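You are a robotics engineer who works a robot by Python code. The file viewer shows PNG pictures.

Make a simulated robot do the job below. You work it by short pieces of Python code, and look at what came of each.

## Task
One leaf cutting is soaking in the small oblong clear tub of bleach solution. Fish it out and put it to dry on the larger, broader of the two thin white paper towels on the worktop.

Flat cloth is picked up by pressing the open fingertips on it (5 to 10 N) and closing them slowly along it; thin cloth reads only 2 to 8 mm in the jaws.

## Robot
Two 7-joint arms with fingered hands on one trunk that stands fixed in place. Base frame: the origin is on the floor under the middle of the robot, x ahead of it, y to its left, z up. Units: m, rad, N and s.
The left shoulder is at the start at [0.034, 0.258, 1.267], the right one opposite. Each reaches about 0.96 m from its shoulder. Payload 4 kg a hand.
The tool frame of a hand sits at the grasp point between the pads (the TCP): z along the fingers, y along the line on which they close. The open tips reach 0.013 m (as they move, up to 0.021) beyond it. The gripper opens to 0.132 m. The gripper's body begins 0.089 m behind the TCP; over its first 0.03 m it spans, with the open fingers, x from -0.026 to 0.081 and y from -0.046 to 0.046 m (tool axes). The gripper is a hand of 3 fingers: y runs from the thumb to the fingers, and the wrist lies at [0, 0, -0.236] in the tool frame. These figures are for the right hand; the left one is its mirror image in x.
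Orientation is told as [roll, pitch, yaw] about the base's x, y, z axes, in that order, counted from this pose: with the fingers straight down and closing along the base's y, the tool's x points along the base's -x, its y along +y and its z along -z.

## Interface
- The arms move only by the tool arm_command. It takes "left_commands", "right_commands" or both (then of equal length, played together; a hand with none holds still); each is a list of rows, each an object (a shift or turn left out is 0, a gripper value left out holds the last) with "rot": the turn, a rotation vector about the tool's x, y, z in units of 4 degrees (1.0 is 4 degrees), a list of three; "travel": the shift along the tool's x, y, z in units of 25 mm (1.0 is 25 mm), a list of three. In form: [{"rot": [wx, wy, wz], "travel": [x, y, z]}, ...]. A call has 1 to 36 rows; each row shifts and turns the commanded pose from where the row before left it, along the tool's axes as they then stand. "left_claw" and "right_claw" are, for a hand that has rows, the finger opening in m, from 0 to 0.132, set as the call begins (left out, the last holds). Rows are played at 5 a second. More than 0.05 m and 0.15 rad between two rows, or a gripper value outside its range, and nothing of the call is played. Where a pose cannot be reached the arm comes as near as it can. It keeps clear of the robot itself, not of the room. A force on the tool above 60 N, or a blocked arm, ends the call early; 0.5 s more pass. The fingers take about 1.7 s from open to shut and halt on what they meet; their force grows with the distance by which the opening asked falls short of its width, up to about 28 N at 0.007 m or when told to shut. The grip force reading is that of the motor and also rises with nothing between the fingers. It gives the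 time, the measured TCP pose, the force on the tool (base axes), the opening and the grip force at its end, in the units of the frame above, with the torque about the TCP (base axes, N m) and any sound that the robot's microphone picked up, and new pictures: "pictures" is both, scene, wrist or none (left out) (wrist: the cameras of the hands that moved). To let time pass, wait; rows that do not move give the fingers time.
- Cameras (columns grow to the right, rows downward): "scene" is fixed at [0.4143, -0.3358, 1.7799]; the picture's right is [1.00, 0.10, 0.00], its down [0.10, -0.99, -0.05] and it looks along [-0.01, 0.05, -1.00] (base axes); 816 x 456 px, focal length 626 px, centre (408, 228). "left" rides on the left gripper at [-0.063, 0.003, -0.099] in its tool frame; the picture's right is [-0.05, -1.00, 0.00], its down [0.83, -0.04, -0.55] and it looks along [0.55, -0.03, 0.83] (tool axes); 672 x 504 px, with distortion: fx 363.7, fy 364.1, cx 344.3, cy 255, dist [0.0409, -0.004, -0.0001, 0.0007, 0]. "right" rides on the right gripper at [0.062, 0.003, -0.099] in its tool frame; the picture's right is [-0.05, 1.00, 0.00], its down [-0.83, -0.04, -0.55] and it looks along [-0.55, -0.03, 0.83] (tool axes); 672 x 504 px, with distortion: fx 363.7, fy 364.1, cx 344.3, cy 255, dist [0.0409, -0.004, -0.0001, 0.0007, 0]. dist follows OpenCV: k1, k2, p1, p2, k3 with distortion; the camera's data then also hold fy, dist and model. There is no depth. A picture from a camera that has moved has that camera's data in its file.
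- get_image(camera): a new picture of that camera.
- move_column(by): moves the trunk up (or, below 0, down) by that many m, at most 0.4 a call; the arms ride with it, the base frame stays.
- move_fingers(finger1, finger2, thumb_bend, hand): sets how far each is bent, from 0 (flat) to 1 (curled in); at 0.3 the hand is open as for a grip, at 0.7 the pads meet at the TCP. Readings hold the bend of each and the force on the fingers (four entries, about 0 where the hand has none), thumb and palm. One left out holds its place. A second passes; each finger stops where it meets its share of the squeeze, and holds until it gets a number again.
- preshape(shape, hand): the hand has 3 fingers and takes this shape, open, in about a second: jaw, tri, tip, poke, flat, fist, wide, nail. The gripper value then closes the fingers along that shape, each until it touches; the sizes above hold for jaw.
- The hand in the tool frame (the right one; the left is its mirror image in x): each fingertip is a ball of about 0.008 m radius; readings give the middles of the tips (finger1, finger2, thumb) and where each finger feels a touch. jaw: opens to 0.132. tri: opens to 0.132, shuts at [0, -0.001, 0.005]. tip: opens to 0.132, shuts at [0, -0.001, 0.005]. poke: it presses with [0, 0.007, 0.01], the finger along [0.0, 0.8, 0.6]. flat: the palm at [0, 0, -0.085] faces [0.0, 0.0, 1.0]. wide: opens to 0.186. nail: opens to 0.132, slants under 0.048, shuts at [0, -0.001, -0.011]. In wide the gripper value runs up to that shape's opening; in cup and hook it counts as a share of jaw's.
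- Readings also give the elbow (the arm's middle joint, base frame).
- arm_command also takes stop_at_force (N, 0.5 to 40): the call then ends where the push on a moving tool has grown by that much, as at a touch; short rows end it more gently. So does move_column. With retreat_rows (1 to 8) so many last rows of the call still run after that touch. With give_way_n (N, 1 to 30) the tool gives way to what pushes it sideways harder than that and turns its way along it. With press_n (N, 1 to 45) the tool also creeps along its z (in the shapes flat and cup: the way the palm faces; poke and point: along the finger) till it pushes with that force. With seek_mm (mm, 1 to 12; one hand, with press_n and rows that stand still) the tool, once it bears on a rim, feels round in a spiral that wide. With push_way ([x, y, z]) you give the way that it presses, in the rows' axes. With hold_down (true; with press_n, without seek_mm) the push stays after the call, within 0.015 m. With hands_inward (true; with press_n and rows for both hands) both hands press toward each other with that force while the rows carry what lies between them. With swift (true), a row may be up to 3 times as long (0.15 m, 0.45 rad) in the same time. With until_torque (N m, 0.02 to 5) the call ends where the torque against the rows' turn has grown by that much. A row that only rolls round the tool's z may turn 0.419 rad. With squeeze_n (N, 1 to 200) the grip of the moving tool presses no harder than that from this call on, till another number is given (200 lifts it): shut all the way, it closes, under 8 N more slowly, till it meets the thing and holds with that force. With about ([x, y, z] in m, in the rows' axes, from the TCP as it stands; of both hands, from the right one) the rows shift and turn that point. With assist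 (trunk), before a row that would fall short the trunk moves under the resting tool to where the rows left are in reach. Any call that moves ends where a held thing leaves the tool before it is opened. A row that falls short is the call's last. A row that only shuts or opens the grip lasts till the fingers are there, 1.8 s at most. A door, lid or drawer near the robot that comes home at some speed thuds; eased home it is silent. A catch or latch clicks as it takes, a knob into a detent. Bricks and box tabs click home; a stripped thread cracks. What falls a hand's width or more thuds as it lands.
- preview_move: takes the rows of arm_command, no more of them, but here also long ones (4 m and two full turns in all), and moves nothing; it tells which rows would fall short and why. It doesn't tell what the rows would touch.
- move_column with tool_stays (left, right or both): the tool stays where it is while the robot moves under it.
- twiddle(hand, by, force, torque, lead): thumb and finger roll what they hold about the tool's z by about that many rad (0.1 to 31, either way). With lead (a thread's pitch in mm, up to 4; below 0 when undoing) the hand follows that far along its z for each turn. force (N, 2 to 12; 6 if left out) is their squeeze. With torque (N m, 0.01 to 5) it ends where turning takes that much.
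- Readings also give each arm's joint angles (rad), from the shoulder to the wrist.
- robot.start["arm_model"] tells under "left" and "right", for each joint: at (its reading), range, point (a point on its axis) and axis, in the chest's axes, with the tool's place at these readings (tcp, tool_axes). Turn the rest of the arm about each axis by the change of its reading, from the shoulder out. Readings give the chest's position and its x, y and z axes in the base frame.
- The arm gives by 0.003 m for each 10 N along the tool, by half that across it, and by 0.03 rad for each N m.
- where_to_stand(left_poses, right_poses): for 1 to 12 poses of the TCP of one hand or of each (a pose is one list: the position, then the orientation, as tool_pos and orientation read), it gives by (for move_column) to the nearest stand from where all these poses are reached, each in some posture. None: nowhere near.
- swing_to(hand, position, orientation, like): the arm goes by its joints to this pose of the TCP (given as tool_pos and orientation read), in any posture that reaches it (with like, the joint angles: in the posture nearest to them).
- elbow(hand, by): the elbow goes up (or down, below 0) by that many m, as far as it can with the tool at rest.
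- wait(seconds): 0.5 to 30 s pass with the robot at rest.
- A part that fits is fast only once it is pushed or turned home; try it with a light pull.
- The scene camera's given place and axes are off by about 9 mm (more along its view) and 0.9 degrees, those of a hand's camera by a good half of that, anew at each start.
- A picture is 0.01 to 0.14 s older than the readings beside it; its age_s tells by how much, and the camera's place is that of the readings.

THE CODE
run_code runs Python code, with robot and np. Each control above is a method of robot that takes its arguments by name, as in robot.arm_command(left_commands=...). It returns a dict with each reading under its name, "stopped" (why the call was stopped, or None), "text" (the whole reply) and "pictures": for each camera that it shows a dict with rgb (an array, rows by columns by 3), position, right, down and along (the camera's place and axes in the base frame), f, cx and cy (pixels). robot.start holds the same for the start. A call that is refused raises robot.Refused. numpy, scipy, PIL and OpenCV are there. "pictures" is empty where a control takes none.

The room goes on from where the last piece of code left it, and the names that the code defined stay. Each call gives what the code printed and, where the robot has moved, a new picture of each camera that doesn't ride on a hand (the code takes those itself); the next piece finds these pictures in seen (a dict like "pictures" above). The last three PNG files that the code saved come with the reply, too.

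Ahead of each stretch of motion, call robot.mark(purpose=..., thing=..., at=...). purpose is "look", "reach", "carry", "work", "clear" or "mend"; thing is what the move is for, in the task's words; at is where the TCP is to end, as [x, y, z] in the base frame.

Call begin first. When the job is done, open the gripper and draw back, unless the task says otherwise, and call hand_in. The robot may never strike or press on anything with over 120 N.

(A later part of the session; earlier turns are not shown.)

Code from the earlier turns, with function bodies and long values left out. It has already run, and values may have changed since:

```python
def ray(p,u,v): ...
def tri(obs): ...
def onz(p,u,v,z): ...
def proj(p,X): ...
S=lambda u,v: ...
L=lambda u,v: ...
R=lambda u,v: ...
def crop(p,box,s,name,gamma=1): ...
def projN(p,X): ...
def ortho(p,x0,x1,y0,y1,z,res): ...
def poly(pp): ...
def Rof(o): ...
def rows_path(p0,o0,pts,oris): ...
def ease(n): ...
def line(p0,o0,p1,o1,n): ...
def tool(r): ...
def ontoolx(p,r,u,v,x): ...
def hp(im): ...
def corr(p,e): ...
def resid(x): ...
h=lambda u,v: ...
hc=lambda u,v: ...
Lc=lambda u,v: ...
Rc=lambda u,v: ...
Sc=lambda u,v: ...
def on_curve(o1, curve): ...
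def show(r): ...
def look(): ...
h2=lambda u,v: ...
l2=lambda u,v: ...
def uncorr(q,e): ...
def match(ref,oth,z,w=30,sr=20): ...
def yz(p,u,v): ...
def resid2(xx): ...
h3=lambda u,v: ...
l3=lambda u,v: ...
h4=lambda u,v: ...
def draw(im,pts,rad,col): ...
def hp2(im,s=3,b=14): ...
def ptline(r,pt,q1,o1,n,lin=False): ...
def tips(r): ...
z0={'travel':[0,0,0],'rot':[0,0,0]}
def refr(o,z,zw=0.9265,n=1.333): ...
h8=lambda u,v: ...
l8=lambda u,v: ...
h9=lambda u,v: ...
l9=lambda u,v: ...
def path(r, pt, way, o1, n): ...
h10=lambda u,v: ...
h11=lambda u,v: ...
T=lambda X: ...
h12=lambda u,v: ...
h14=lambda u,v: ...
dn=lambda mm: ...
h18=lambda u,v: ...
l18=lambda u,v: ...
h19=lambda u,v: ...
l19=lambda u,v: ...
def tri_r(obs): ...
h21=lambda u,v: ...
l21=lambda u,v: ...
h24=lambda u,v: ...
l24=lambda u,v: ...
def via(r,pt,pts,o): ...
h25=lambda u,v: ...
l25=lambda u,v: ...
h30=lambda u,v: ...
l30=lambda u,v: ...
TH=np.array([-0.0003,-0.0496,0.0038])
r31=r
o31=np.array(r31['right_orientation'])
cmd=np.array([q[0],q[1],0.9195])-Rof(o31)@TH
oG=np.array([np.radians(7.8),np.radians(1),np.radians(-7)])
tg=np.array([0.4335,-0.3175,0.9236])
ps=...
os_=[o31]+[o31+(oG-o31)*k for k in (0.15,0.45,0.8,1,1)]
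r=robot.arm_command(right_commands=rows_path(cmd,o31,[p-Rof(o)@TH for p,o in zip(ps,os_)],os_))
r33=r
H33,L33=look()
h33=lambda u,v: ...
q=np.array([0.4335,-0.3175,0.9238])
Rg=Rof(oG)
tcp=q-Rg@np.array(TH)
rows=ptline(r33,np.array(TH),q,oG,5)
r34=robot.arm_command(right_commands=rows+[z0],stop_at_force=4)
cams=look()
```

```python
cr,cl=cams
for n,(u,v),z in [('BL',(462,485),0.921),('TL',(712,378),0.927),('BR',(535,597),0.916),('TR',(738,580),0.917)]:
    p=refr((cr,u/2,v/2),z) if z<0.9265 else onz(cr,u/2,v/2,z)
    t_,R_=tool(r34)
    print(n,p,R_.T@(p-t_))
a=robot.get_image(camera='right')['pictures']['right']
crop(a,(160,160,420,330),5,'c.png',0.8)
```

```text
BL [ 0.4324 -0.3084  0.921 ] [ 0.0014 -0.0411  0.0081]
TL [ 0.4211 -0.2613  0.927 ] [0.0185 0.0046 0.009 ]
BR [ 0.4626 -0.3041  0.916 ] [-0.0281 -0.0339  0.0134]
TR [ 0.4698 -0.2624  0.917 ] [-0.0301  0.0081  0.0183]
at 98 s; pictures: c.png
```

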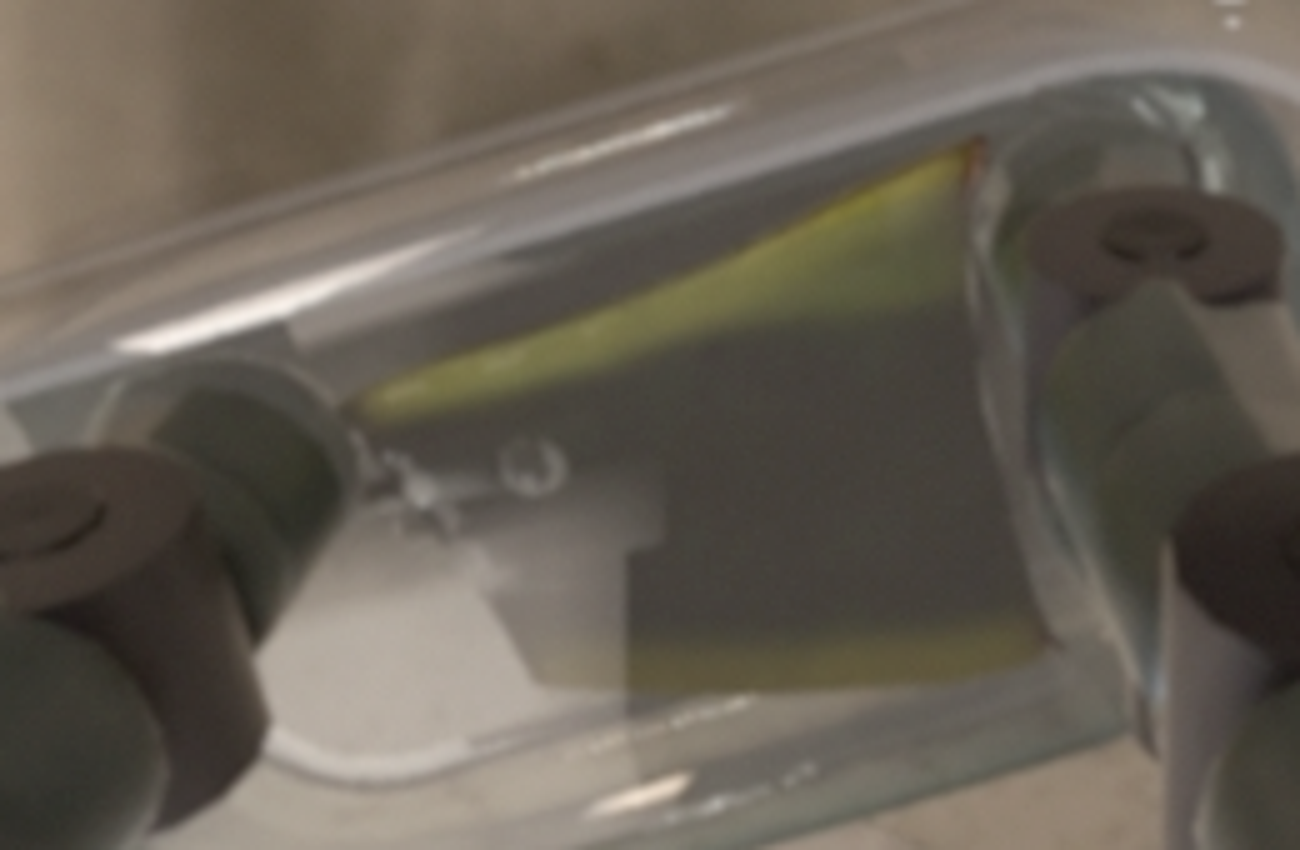

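```python
r35=robot.move_fingers(thumb_bend=0.525,hand='right')
show(r35);print(tips(r35)); print(r35.get('right_touch'), r35['right_bend'])
cams=look()
```

```text
t 99.4
stopped None
right_tool_pos [0.4391, -0.2693, 0.9352]
right_orientation [0.141, 0.026, -0.122]
right_force [-0.2, -0.3, 0.4]
right_wrist_torque [-0.02, -0.01, 0.0]
right_finger_gap 0.0433
right_finger_force 4.6
right_finger forces [3.4, 1.3, 0.0, 0.1, 4.7, 0.0]
right_fingertips [[0.0121, 0.018, 0.0155], [-0.0119, 0.0192, 0.0144], [0.0002, -0.0364, 0.0033]]
[]
[[ 0.4292 -0.2479  0.9227]
 [ 0.4532 -0.2498  0.9233]
 [ 0.4344 -0.3046  0.9268]]
[[0.0129, 0.0128, 0.0166], [-0.013, 0.0139, 0.0199], [0.0017, -0.0311, 0.0078]] [0.58, 0.59, 0.53]
at 100 s; pictures: scene, r.png, l.png
```

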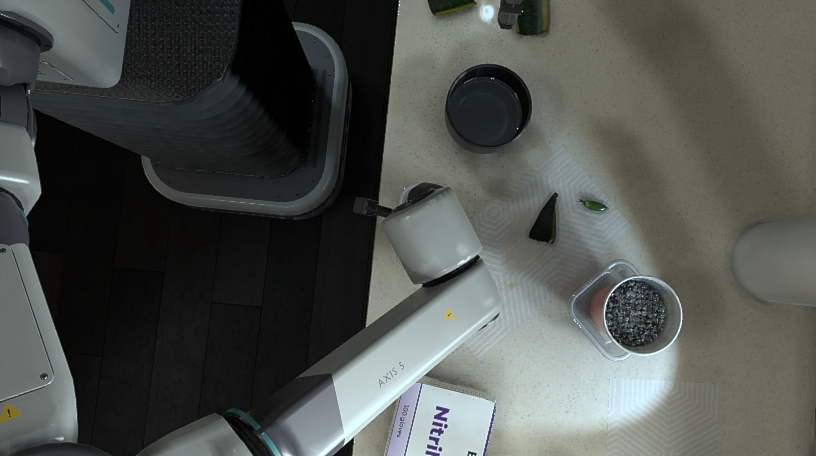

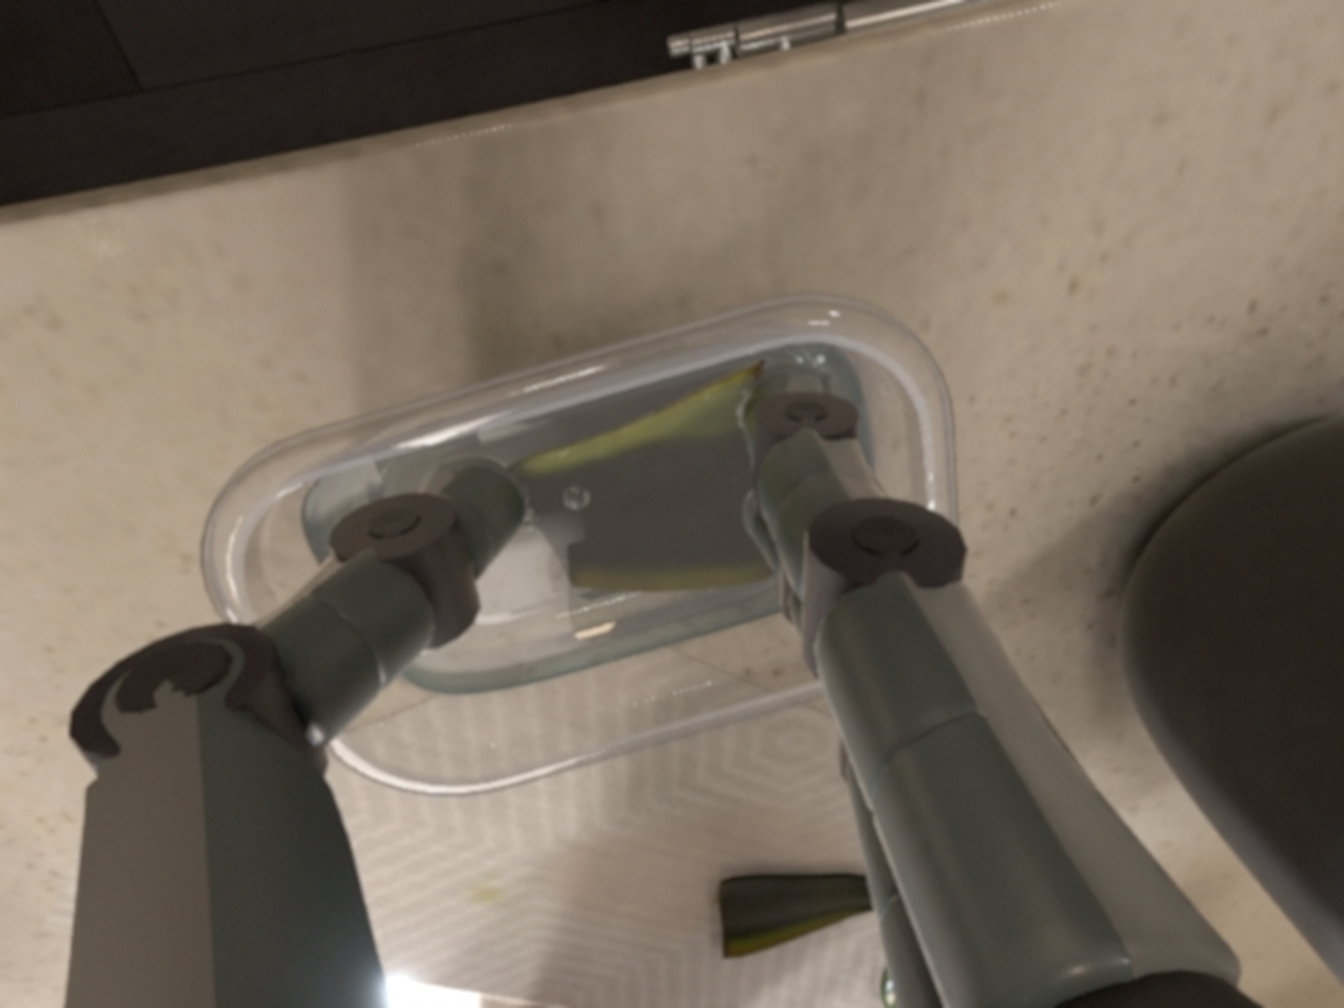

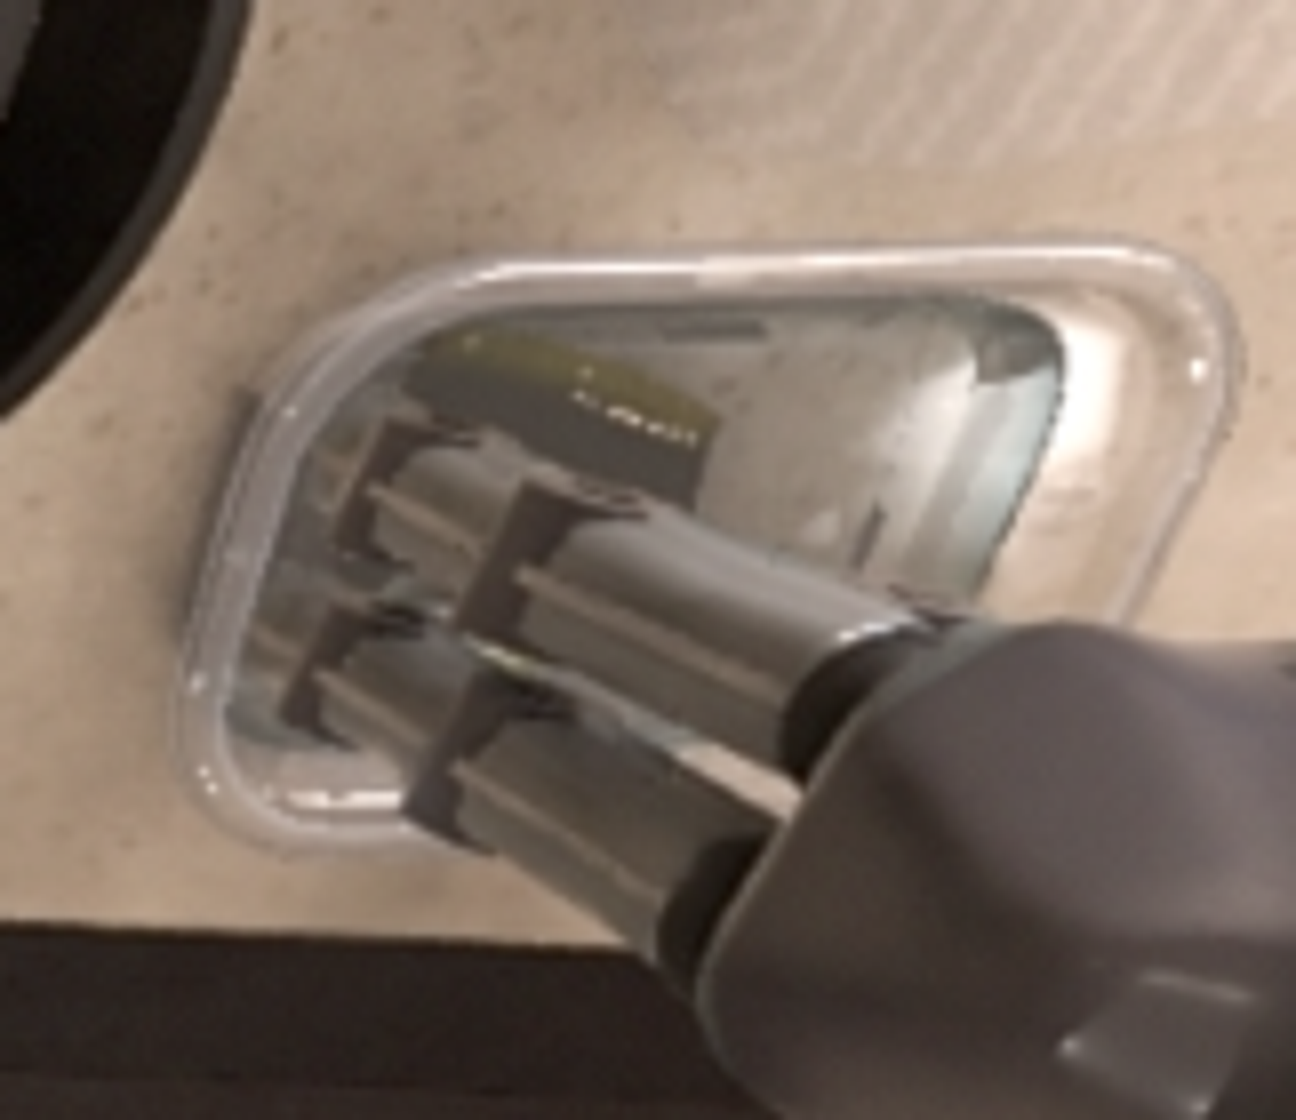

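```python
t_,R_=tool(r35);o=np.array(r35['right_orientation'])
robot.mark(purpose='carry',thing='leaf cutting',at=[0.548,-0.335,0.936])
pts=[t_+np.array([0.0002*k,-0.0003*k,dz]) for k,dz in enumerate([0.0015,0.0035,0.006,0.009,0.012,0.015,0.018,0.020],1)]
rows=rows_path(t_,o,pts,[o]*len(pts))
r36=robot.arm_command(right_commands=rows)
show(r36);print(tips(r36)); print(r36.get('right_touch'), r36['right_bend'])
cams=look()
```

```text
t 101.8
stopped stopped in row 8 (right hand): the held thing left the tool; the commanded pose is now the measured one
right_tool_pos [0.4408, -0.27, 0.9489]
right_orientation [0.141, 0.026, -0.122]
right_force [1.0, -0.1, 0.5]
right_wrist_torque [-0.02, 0.02, 0.0]
right_finger_gap 0.0402
right_finger_force 0.0
right_finger forces [0.0, 0.0, 0.1, 0.0, 0.1, 0.0]
right_fingertips [[0.0118, 0.0141, 0.0144], [-0.0117, 0.0159, 0.015], [0.0005, -0.0388, 0.0038]]
["right joints allow a turn about the tool's z of: [1.047, -5.236]", 'stopped in row 8 (right hand): the held thing left the tool; the commanded pose is now the measured one']
[[ 0.4307 -0.2527  0.9369]
 [ 0.4543 -0.2537  0.936 ]
 [ 0.4355 -0.3075  0.9397]]
None [0.6, 0.6, 0.52]
at 102 s; pictures: scene, r.png, l.png
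```

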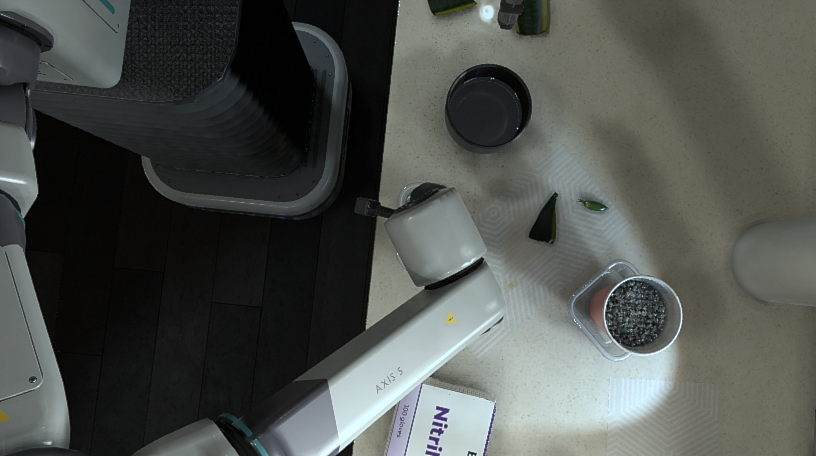

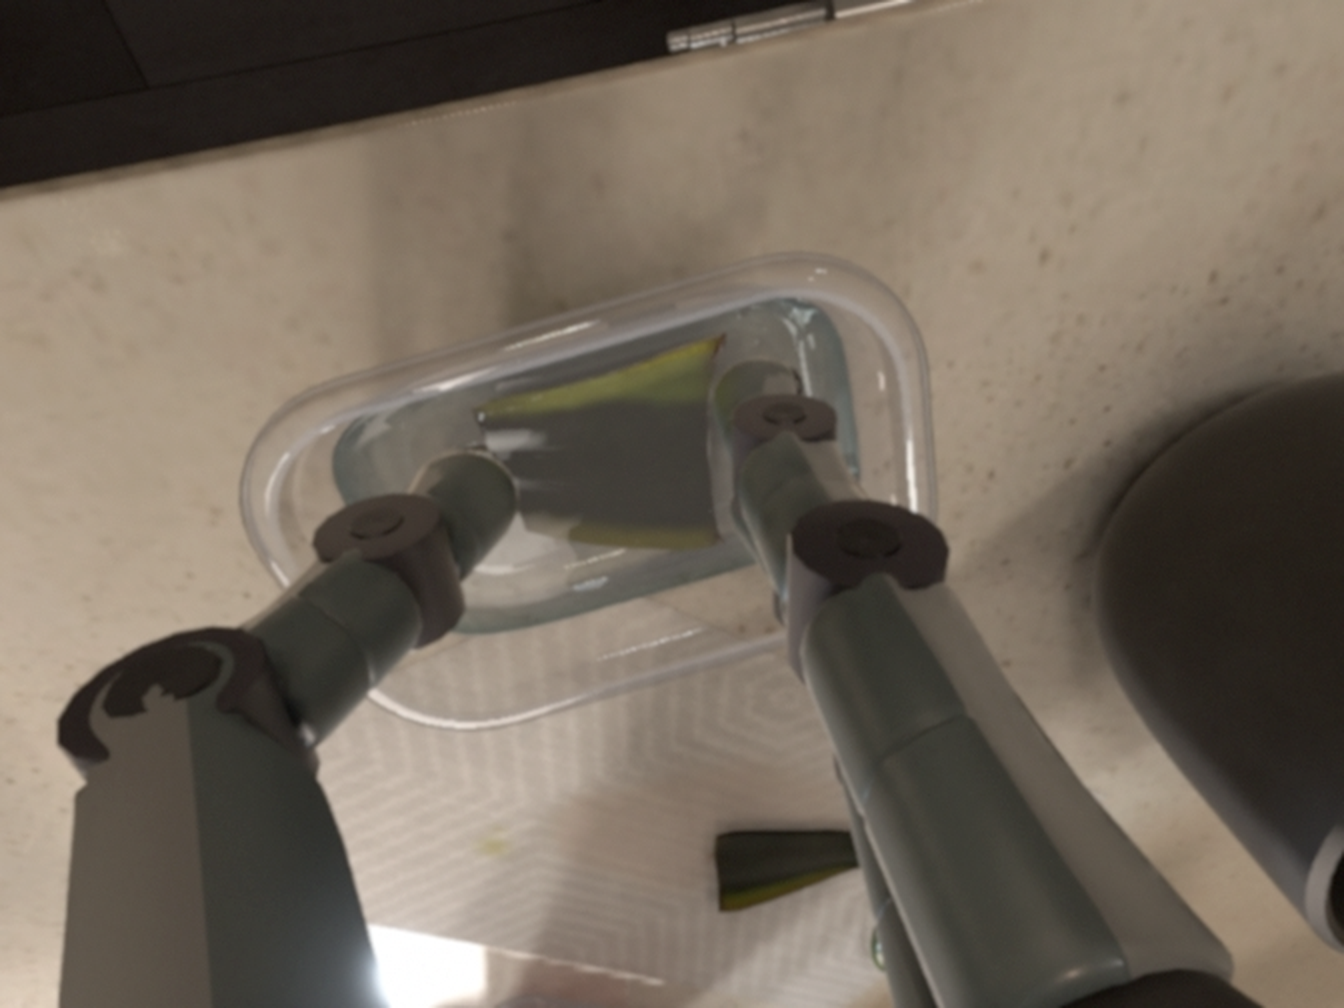

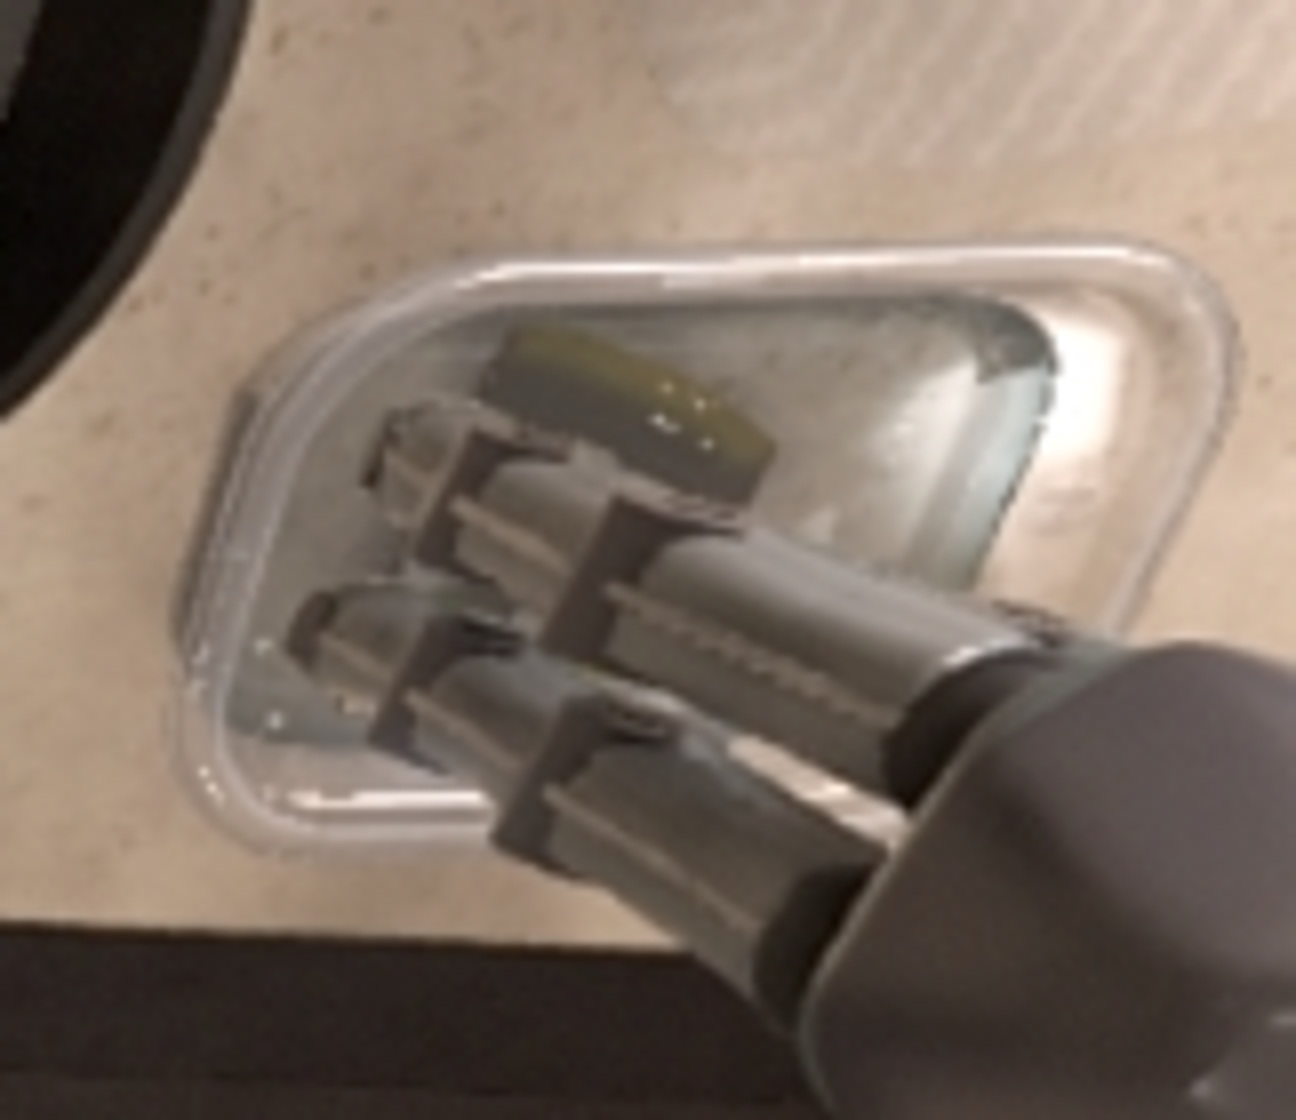

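```python
a=robot.get_image(camera='right')['pictures']['right']
crop(a,(140,190,300,310),8,'c.png',0.7)
crop(a,(200,140,440,320),5,'d.png',0.8)
g=globals()
for k in sorted([k for k in g if k.startswith('r') and isinstance(g[k],dict) and 'right_fingertips' in g[k]], key=lambda k:g[k]['t']):
    r=g[k]
    print(k,r['t'],r['right_shape'],r['right_bend'],'tcp',r['right_tool_pos'],r['right_orientation'],'F',r['right_force'],'ff',r['right_finger forces'][:5])
    print('    tips',r['right_fingertips'],'touch',r.get('right_touch'))
```

```text
[0.4419, -0.2875, 0.9712] [-0.002, -0.002, -0.167] F [0.1, -0.3, -0.1] ff [0.0, 0.1, 0.0, 0.0, 0.1]
    tips [[0.0121, 0.0211, 0.0165], [-0.0124, 0.0212, 0.0161], [0.0, 0.0197, 0.0028]] touch None
r7 16.8 flat [0.56, 0.57, 0.16] tcp [0.4394, -0.3123, 0.9389] [0.186, -0.001, -0.231] F [0.1, 0.3, 0.4] ff [0.0, 0.1, 0.1, 0.0, 0.0]
    tips [[0.0117, 0.023, 0.0162], [-0.0113, 0.0217, 0.0162], [-0.0001, 0.0202, 0.0019]] touch None
r8 19.1 flat [0.56, 0.57, 0.16] tcp [0.4462, -0.3015, 0.9391] [0.184, 0.003, 0.006] F [0.1, -0.4, 0.6] ff [0.0, 0.0, 0.0, 0.0, 0.0]
    tips [[0.0117, 0.023, 0.0162], [-0.0113, 0.0217, 0.0162], [0.0001, 0.0229, 0.0017]] touch None
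r9 21.5 flat [0.56, 0.57, 0.16] tcp [0.4494, -0.2932, 0.9388] [0.184, 0.003, 0.102] F [-0.5, 0.6, 1.2] ff [0.0, 0.0, 0.0, 0.0, 0.0]
    tips [[0.0117, 0.023, 0.0162], [-0.0113, 0.0217, 0.0162], [0.0001, 0.0229, 0.0017]] touch None
r10 25.3 fingers [0.59, 0.6, 0.17] tcp [0.443, -0.2657, 0.9739] [0.181, 0.0, -0.051] F [0.1, -1.1, -0.4] ff [0.1, 0.0, 0.0, 0.0, 0.1]
    tips [[0.0122, 0.018, 0.0152], [-0.0122, 0.0167, 0.0152], [-0.0003, 0.0152, 0.0049]] touch None
r11 31.6 jaw [0.56, 0.56, 0.55] tcp [0.4443, -0.2798, 0.9431] [0.001, -0.003, -0.088] F [0.5, 0.8, 0.0] ff [0.0, 0.0, 0.1, 0.0, 0.0]
    tips [[0.011, 0.0312, 0.0055], [-0.0121, 0.0316, 0.0047], [0.0002, -0.0331, 0.0039]] touch None
r12 33.4 jaw [0.56, 0.56, 0.56] tcp [0.4425, -0.2786, 0.9334] [-0.001, 0.0, -0.045] F [-0.5, -0.3, 0.8] ff [1.0, 0.0, 0.0, 0.0, 0.6]
    tips [[0.0123, 0.0308, 0.0051], [-0.0121, 0.0316, 0.0047], [-0.0005, -0.0326, 0.0037]] touch [[0.012, 0.0539, -0.0121], None, [-0.0007, -0.0482, -0.0135]]
r13 34.4 jaw [0.6, 0.6, 0.59] tcp [0.4425, -0.2786, 0.9339] [-0.001, 0.006, -0.016] F [0.2, 0.5, -0.2] ff [0.0, 0.1, 0.1, 0.0, 0.0]
    tips [[0.0117, 0.0253, 0.0049], [-0.0116, 0.0248, 0.0045], [0.0004, -0.0249, 0.0031]] touch None
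r14 35.2 jaw [0.58, 0.58, 0.57] tcp [0.4424, -0.2786, 0.9339] [-0.001, 0.006, -0.016] F [0.0, -0.2, -0.6] ff [0.1, 0.0, 0.0, 0.0, 0.0]
    tips [[0.0121, 0.0278, 0.0055], [-0.0125, 0.0285, 0.0052], [0.0003, -0.0287, 0.0034]] touch None
r15 37.2 jaw [0.57, 0.58, 0.57] tcp [0.445, -0.2768, 0.9286] [0.015, 0.0, 0.022] F [0.6, -0.3, -0.1] ff [0.6, 0.1, 0.0, 0.0, 1.0]
    tips [[0.0116, 0.0285, 0.0058], [-0.0125, 0.0285, 0.0052], [0.0001, -0.0308, 0.0045]] touch [[0.0117, 0.0528, -0.0159], None, [-0.0001, -0.051, -0.0194]]
r16 39.5 jaw [0.59, 0.62, 0.57] tcp [0.4439, -0.2772, 0.9264] [0.016, -0.001, 0.02] F [-0.5, -0.2, 2.7] ff [1.8, 1.5, 0.0, 0.1, 4.2]
    tips [[0.012, 0.0255, 0.0051], [-0.0127, 0.0226, 0.0047], [0.0, -0.0302, 0.0034]] touch [[0.0129, 0.0186, 0.0047], [-0.0115, 0.0171, 0.0094], [0.0005, -0.027, 0.01]]
r17 40.9 jaw [0.62, 0.64, 0.6] tcp [0.4433, -0.2789, 0.9333] [0.018, 0.002, 0.024] F [0.0, -0.1, 0.0] ff [0.0, 0.1, 0.0, 0.1, 0.0]
    tips [[0.0116, 0.0207, 0.0053], [-0.0127, 0.0176, 0.0046], [0.0001, -0.0232, 0.0036]] touch None
r18 41.9 jaw [0.61, 0.61, 0.61] tcp [0.4434, -0.2778, 0.9368] [0.018, 0.004, 0.024] F [0.3, 0.7, -0.6] ff [0.1, 0.0, 0.1, 0.0, 0.1]
    tips [[0.0112, 0.0239, 0.0053], [-0.0124, 0.0225, 0.0046], [0.0003, -0.0242, 0.0042]] touch None
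r19 44.3 flat [0.57, 0.57, 0.16] tcp [0.4468, -0.3364, 0.9744] [-0.054, 0.0, 0.085] F [-0.5, -0.5, 0.5] ff [0.0, 0.1, 0.0, 0.1, 0.0]
    tips [[0.0118, 0.0225, 0.0163], [-0.0119, 0.0213, 0.0159], [-0.0005, 0.0197, 0.0032]] touch None
r20 48.2 flat [0.55, 0.57, 0.16] tcp [0.4477, -0.3372, 0.9397] [-0.103, -0.002, 0.152] F [0.3, 0.7, -1.6] ff [0.0, 0.0, 0.0, 0.0, 0.0]
    tips [[0.0121, 0.0239, 0.0164], [-0.0117, 0.0238, 0.0162], [0.0004, 0.0214, 0.0016]] touch None
r21 50.1 flat [0.55, 0.57, 0.16] tcp [0.4465, -0.3262, 0.9402] [-0.102, -0.001, 0.183] F [0.4, -0.3, 0.4] ff [0.0, 0.0, 0.0, 0.0, 0.1]
    tips [[0.0124, 0.0243, 0.0163], [-0.0115, 0.0212, 0.0169], [0.0004, 0.0214, 0.0016]] touch None
r22 54.7 fingers [0.63, 0.5, 0.26] tcp [0.4387, -0.3236, 0.9706] [-0.003, -0.004, -0.054] F [-0.5, 1.3, 2.1] ff [0.0, 0.0, 0.0, 0.1, 1.4]
    tips [[0.0115, 0.0087, 0.0143], [-0.0119, 0.0349, 0.0159], [0.0, -0.0151, 0.0143]] touch [None, None, [0.004, -0.0182, 0.0241]]
r23 58.2 fingers [0.69, 0.41, 0.3] tcp [0.4378, -0.2732, 0.9776] [-0.003, -0.002, -0.054] F [-0.1, -0.2, -0.1] ff [0.0, 0.0, 0.0, 0.0, 0.0]
    tips [[0.0118, 0.0024, 0.0119], [-0.0122, 0.0497, 0.0146], [0.0, -0.0665, 0.009]] touch None
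r24 62.1 fingers [0.42, 0.41, 0.7] tcp [0.44, -0.2978, 0.9717] [0.006, -0.001, -0.065] F [0.0, -0.2, 0.6] ff [0.1, 0.0, 0.0, 0.0, 0.1]
    tips [[0.0128, 0.0559, 0.0061], [-0.012, 0.0548, 0.0065], [0.0001, -0.0082, 0.0038]] touch None
r25 65.8 fingers [0.42, 0.41, 0.7] tcp [0.4368, -0.3025, 0.9329] [0.031, 0.09, -0.023] F [-0.2, -0.7, 0.6] ff [0.2, 0.0, 0.0, 0.0, 0.0]
    tips [[0.0128, 0.0559, 0.0061], [-0.012, 0.0548, 0.0065], [0.0008, -0.0079, 0.0041]] touch None
r26 68.7 fingers [0.43, 0.43, 0.69] tcp [0.4395, -0.3011, 0.931] [0.022, 0.089, -0.024] F [-0.6, -0.3, 1.4] ff [2.8, 0.0, 0.0, 0.0, 3.2]
    tips [[0.0119, 0.0522, 0.0056], [-0.0118, 0.0512, 0.0049], [0.0002, -0.0093, 0.0043]] touch [[0.0118, 0.0685, -0.0133], None, [-0.001, -0.0345, -0.0171]]
r27 72.6 fingers [0.45, 0.44, 0.7] tcp [0.4392, -0.3024, 0.9298] [0.019, 0.223, -0.026] F [-0.5, -0.5, 3.9] ff [0.3, 2.2, 0.1, 0.1, 3.1]
    tips [[0.0111, 0.0489, 0.0052], [-0.0119, 0.0498, 0.0048], [-0.0008, -0.0094, 0.0042]] touch [None, [-0.0131, 0.0678, -0.0131], [-0.0026, -0.0359, -0.0184]]
r28 78.5 fingers [0.37, 0.21, 0.2] tcp [0.4359, -0.3307, 0.9767] [-0.005, -0.003, -0.033] F [-0.2, 0.3, 0.7] ff [0.1, 0.0, 0.0, 0.0, 0.0]
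    tips [[0.0116, 0.058, 0.0136], [-0.0116, 0.0835, 0.0013], [-0.0002, 0.034, -0.007]] touch None
r29 84.5 fingers [0.29, 0.33, 0.26] tcp [0.438, -0.3263, 0.9738] [-0.005, -0.003, -0.033] F [-0.4, 0.3, 0.5] ff [0.0, 0.0, 0.0, 0.0, 0.1]
    tips [[0.0122, 0.0745, 0.0038], [-0.0119, 0.0696, 0.006], [-0.0004, -0.0155, 0.0137]] touch None
r30 90.2 fingers [0.61, 0.6, 0.47] tcp [0.4396, -0.2687, 0.9837] [0.203, 0.071, -0.036] F [-0.4, -0.2, -0.3] ff [0.0, 0.1, 0.0, 0.1, 0.1]
    tips [[0.0117, 0.0133, 0.015], [-0.0122, 0.0172, 0.015], [-0.0003, -0.0496, 0.0033]] touch None
r31 94.2 fingers [0.61, 0.6, 0.46] tcp [0.4415, -0.2673, 0.9373] [0.201, 0.07, -0.086] F [-0.2, -0.2, 0.5] ff [0.0, 0.0, 0.0, 0.0, 0.1]
    tips [[0.0117, 0.0135, 0.0151], [-0.0122, 0.0172, 0.015], [-0.0003, -0.0496, 0.0033]] touch None
r32 95.8 fingers [0.61, 0.6, 0.47] tcp [0.4426, -0.267, 0.9371] [0.193, 0.066, -0.086] F [0.4, 1.0, 6.7] ff [0.4, 0.0, 0.0, 0.0, 6.8]
    tips [[0.0117, 0.0135, 0.0151], [-0.0122, 0.0172, 0.015], [-0.0003, -0.0496, 0.0033]] touch [[0.0162, 0.0179, 0.0231], None, [-0.0051, -0.055, 0.0134]]
r 95.8 fingers [0.61, 0.6, 0.47] tcp [0.4426, -0.267, 0.9371] [0.193, 0.066, -0.086] F [0.4, 1.0, 6.7] ff [0.4, 0.0, 0.0, 0.0, 6.8]
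    tips [[0.0117, 0.0135, 0.0151], [-0.0122, 0.0172, 0.015], [-0.0003, -0.0496, 0.0033]] touch [[0.0162, 0.0179, 0.0231], None, [-0.0051, -0.055, 0.0134]]
r33 96.7 fingers [0.61, 0.6, 0.47] tcp [0.4403, -0.2683, 0.9379] [0.197, 0.065, -0.085] F [0.0, -0.2, 0.0] ff [0.1, 0.0, 0.0, 0.0, 0.0]
    tips [[0.0117, 0.0135, 0.0151], [-0.0122, 0.0172, 0.015], [-0.0003, -0.0496, 0.0033]] touch None
r34 98.1 fingers [0.61, 0.6, 0.47] tcp [0.439, -0.2693, 0.9348] [0.141, 0.026, -0.122] F [0.9, -0.4, 1.1] ff [0.1, 0.1, 0.0, 0.0, 0.0]
    tips [[0.0117, 0.0135, 0.0151], [-0.0122, 0.0172, 0.015], [-0.0003, -0.0496, 0.0033]] touch None
r35 99.4 fingers [0.58, 0.59, 0.53] tcp [0.4391, -0.2693, 0.9352] [0.141, 0.026, -0.122] F [-0.2, -0.3, 0.4] ff [3.4, 1.3, 0.0, 0.1, 4.7]
    tips [[0.0121, 0.018, 0.0155], [-0.0119, 0.0192, 0.0144], [0.0002, -0.0364, 0.0033]] touch [[0.0129, 0.0128, 0.0166], [-0.013, 0.0139, 0.0199], [0.0017, -0.0311, 0.0078]]
r36 101.8 fingers [0.6, 0.6, 0.52] tcp [0.4408, -0.27, 0.9489] [0.141, 0.026, -0.122] F [1.0, -0.1, 0.5] ff [0.0, 0.0, 0.1, 0.0, 0.1]
    tips [[0.0118, 0.0141, 0.0144], [-0.0117, 0.0159, 0.015], [0.0005, -0.0388, 0.0038]] touch None
at 102 s; pictures: c.png, d.png
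```

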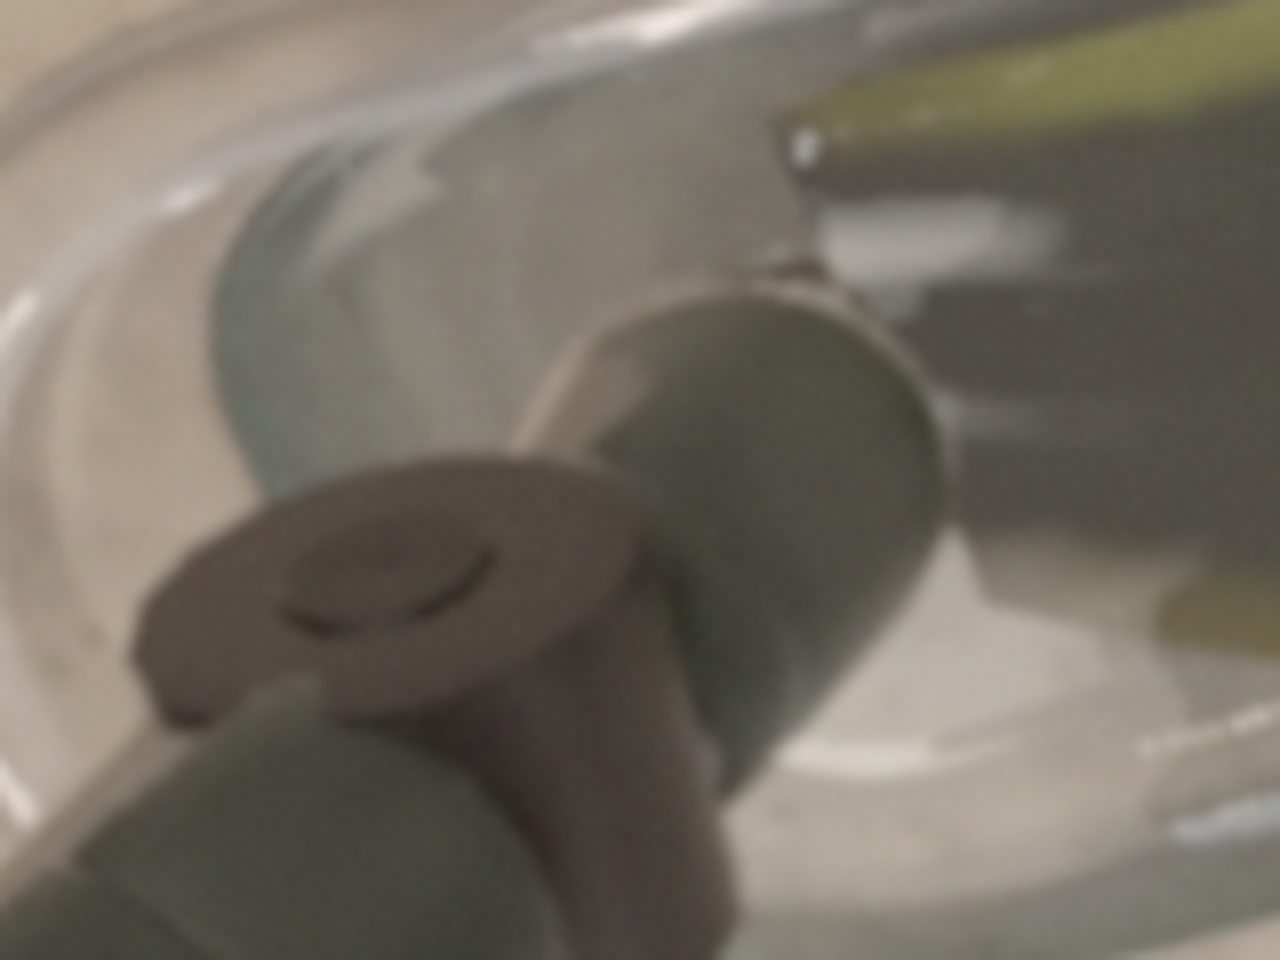

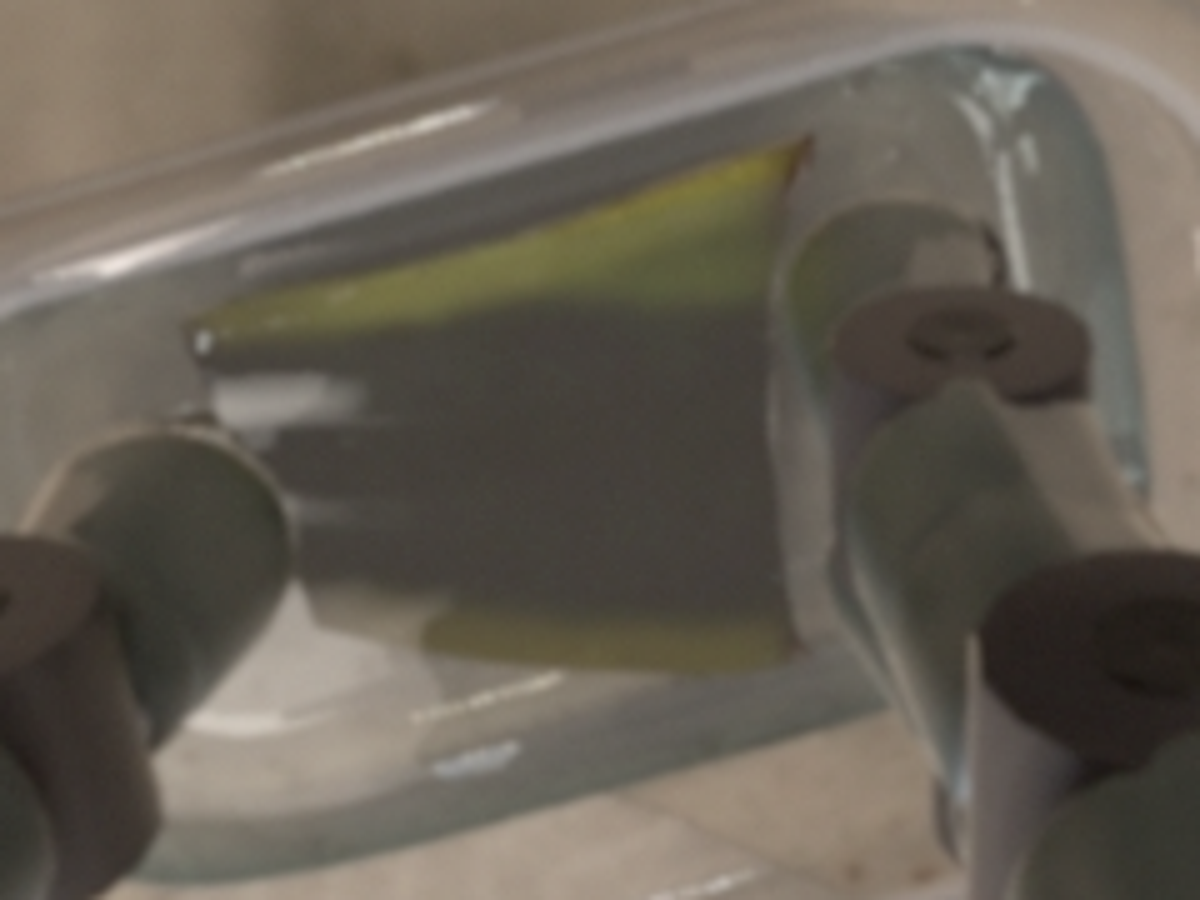

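```python
cr,cl=cams
t_,R_=tool(r36)
for n,(u,v),z in [('BL',(238,205),0.921),('TL',(362,167.6),0.927),('BR',(263,264.4),0.916),('TR',(360,270),0.917),('wide mid',(354,215),0.919),('wide up',(356,185),0.923)]:
    print(n,refr((cr,u,v),z))
# tub rim outer outline (r.png px at 2x)
for u,v in [(240,500),(265,415),(350,368),(550,315),(790,252),(880,280),(925,360),(935,480),(480,728),(620,695),(400,710)]:
    print('rim',u,v,onz(cr,u/2,v/2,0.946))
for u,v in [(280,490),(300,440),(380,397),(600,335),(790,290),(870,310),(902,370),(908,470)]:
    print('in',u,v,onz(cr,u/2,v/2,0.945))
```

```text
BL [ 0.425 -0.305  0.921]
TL [ 0.4198 -0.2571  0.927 ]
BR [ 0.4547 -0.3046  0.916 ]
TR [ 0.4684 -0.2643  0.917 ]
wide mid [ 0.4405 -0.2625  0.919 ]
wide up [ 0.427 -0.26   0.923]
rim 240 500 [ 0.4221 -0.3386  0.946 ]
rim 265 415 [ 0.4097 -0.3286  0.946 ]
rim 350 368 [ 0.4056 -0.3143  0.946 ]
rim 550 315 [ 0.4042 -0.2844  0.946 ]
rim 790 252 [ 0.403  -0.2481  0.946 ]
rim 880 280 [ 0.41   -0.2349  0.946 ]
rim 925 360 [ 0.4245 -0.2279  0.946 ]
rim 935 480 [ 0.448 -0.226  0.946]
rim 480 728 [ 0.4817 -0.3207  0.946 ]
rim 620 695 [ 0.4819 -0.292   0.946 ]
rim 400 710 [ 0.4721 -0.3331  0.946 ]
in 280 490 [ 0.4223 -0.3329  0.945 ]
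in 300 440 [ 0.415  -0.3263  0.945 ]
in 380 397 [ 0.4111 -0.3124  0.945 ]
in 600 335 [ 0.409  -0.2781  0.945 ]
in 790 290 [ 0.4087 -0.2485  0.945 ]
in 870 310 [ 0.4146 -0.2362  0.945 ]
in 902 370 [ 0.4258 -0.2313  0.945 ]
in 908 470 [ 0.4452 -0.2306  0.945 ]
at 102 s; pictures: none, as the robot has not moved
```

```python
robot.mark(purpose='mend',thing='leaf cutting',at=[0.438,-0.268,0.935])
r37=robot.move_fingers(finger2=0.64,thumb_bend=0.465,hand='right')
show(r37);print(tips(r37)); print(r37.get('right_touch'), r37['right_bend'])
cams=look()
```

```text
t 103.2
stopped None
right_tool_pos [0.4408, -0.2699, 0.949]
right_orientation [0.141, 0.026, -0.122]
right_force [-0.2, 0.7, 0.9]
right_wrist_torque [-0.02, -0.02, -0.01]
right_finger_gap 0.0492
right_finger_force 0.0
right_finger forces [0.1, 0.1, 0.0, 0.1, 0.0, 0.0]
right_fingertips [[0.0118, 0.0141, 0.0144], [-0.0107, 0.0257, 0.0147], [0.0, -0.0488, 0.0038]]
[]
[[ 0.4307 -0.2526  0.937 ]
 [ 0.4545 -0.2439  0.9378]
 [ 0.4347 -0.3173  0.9384]]
None [0.6, 0.56, 0.47]
at 103 s; pictures: scene, r.png, l.png
```

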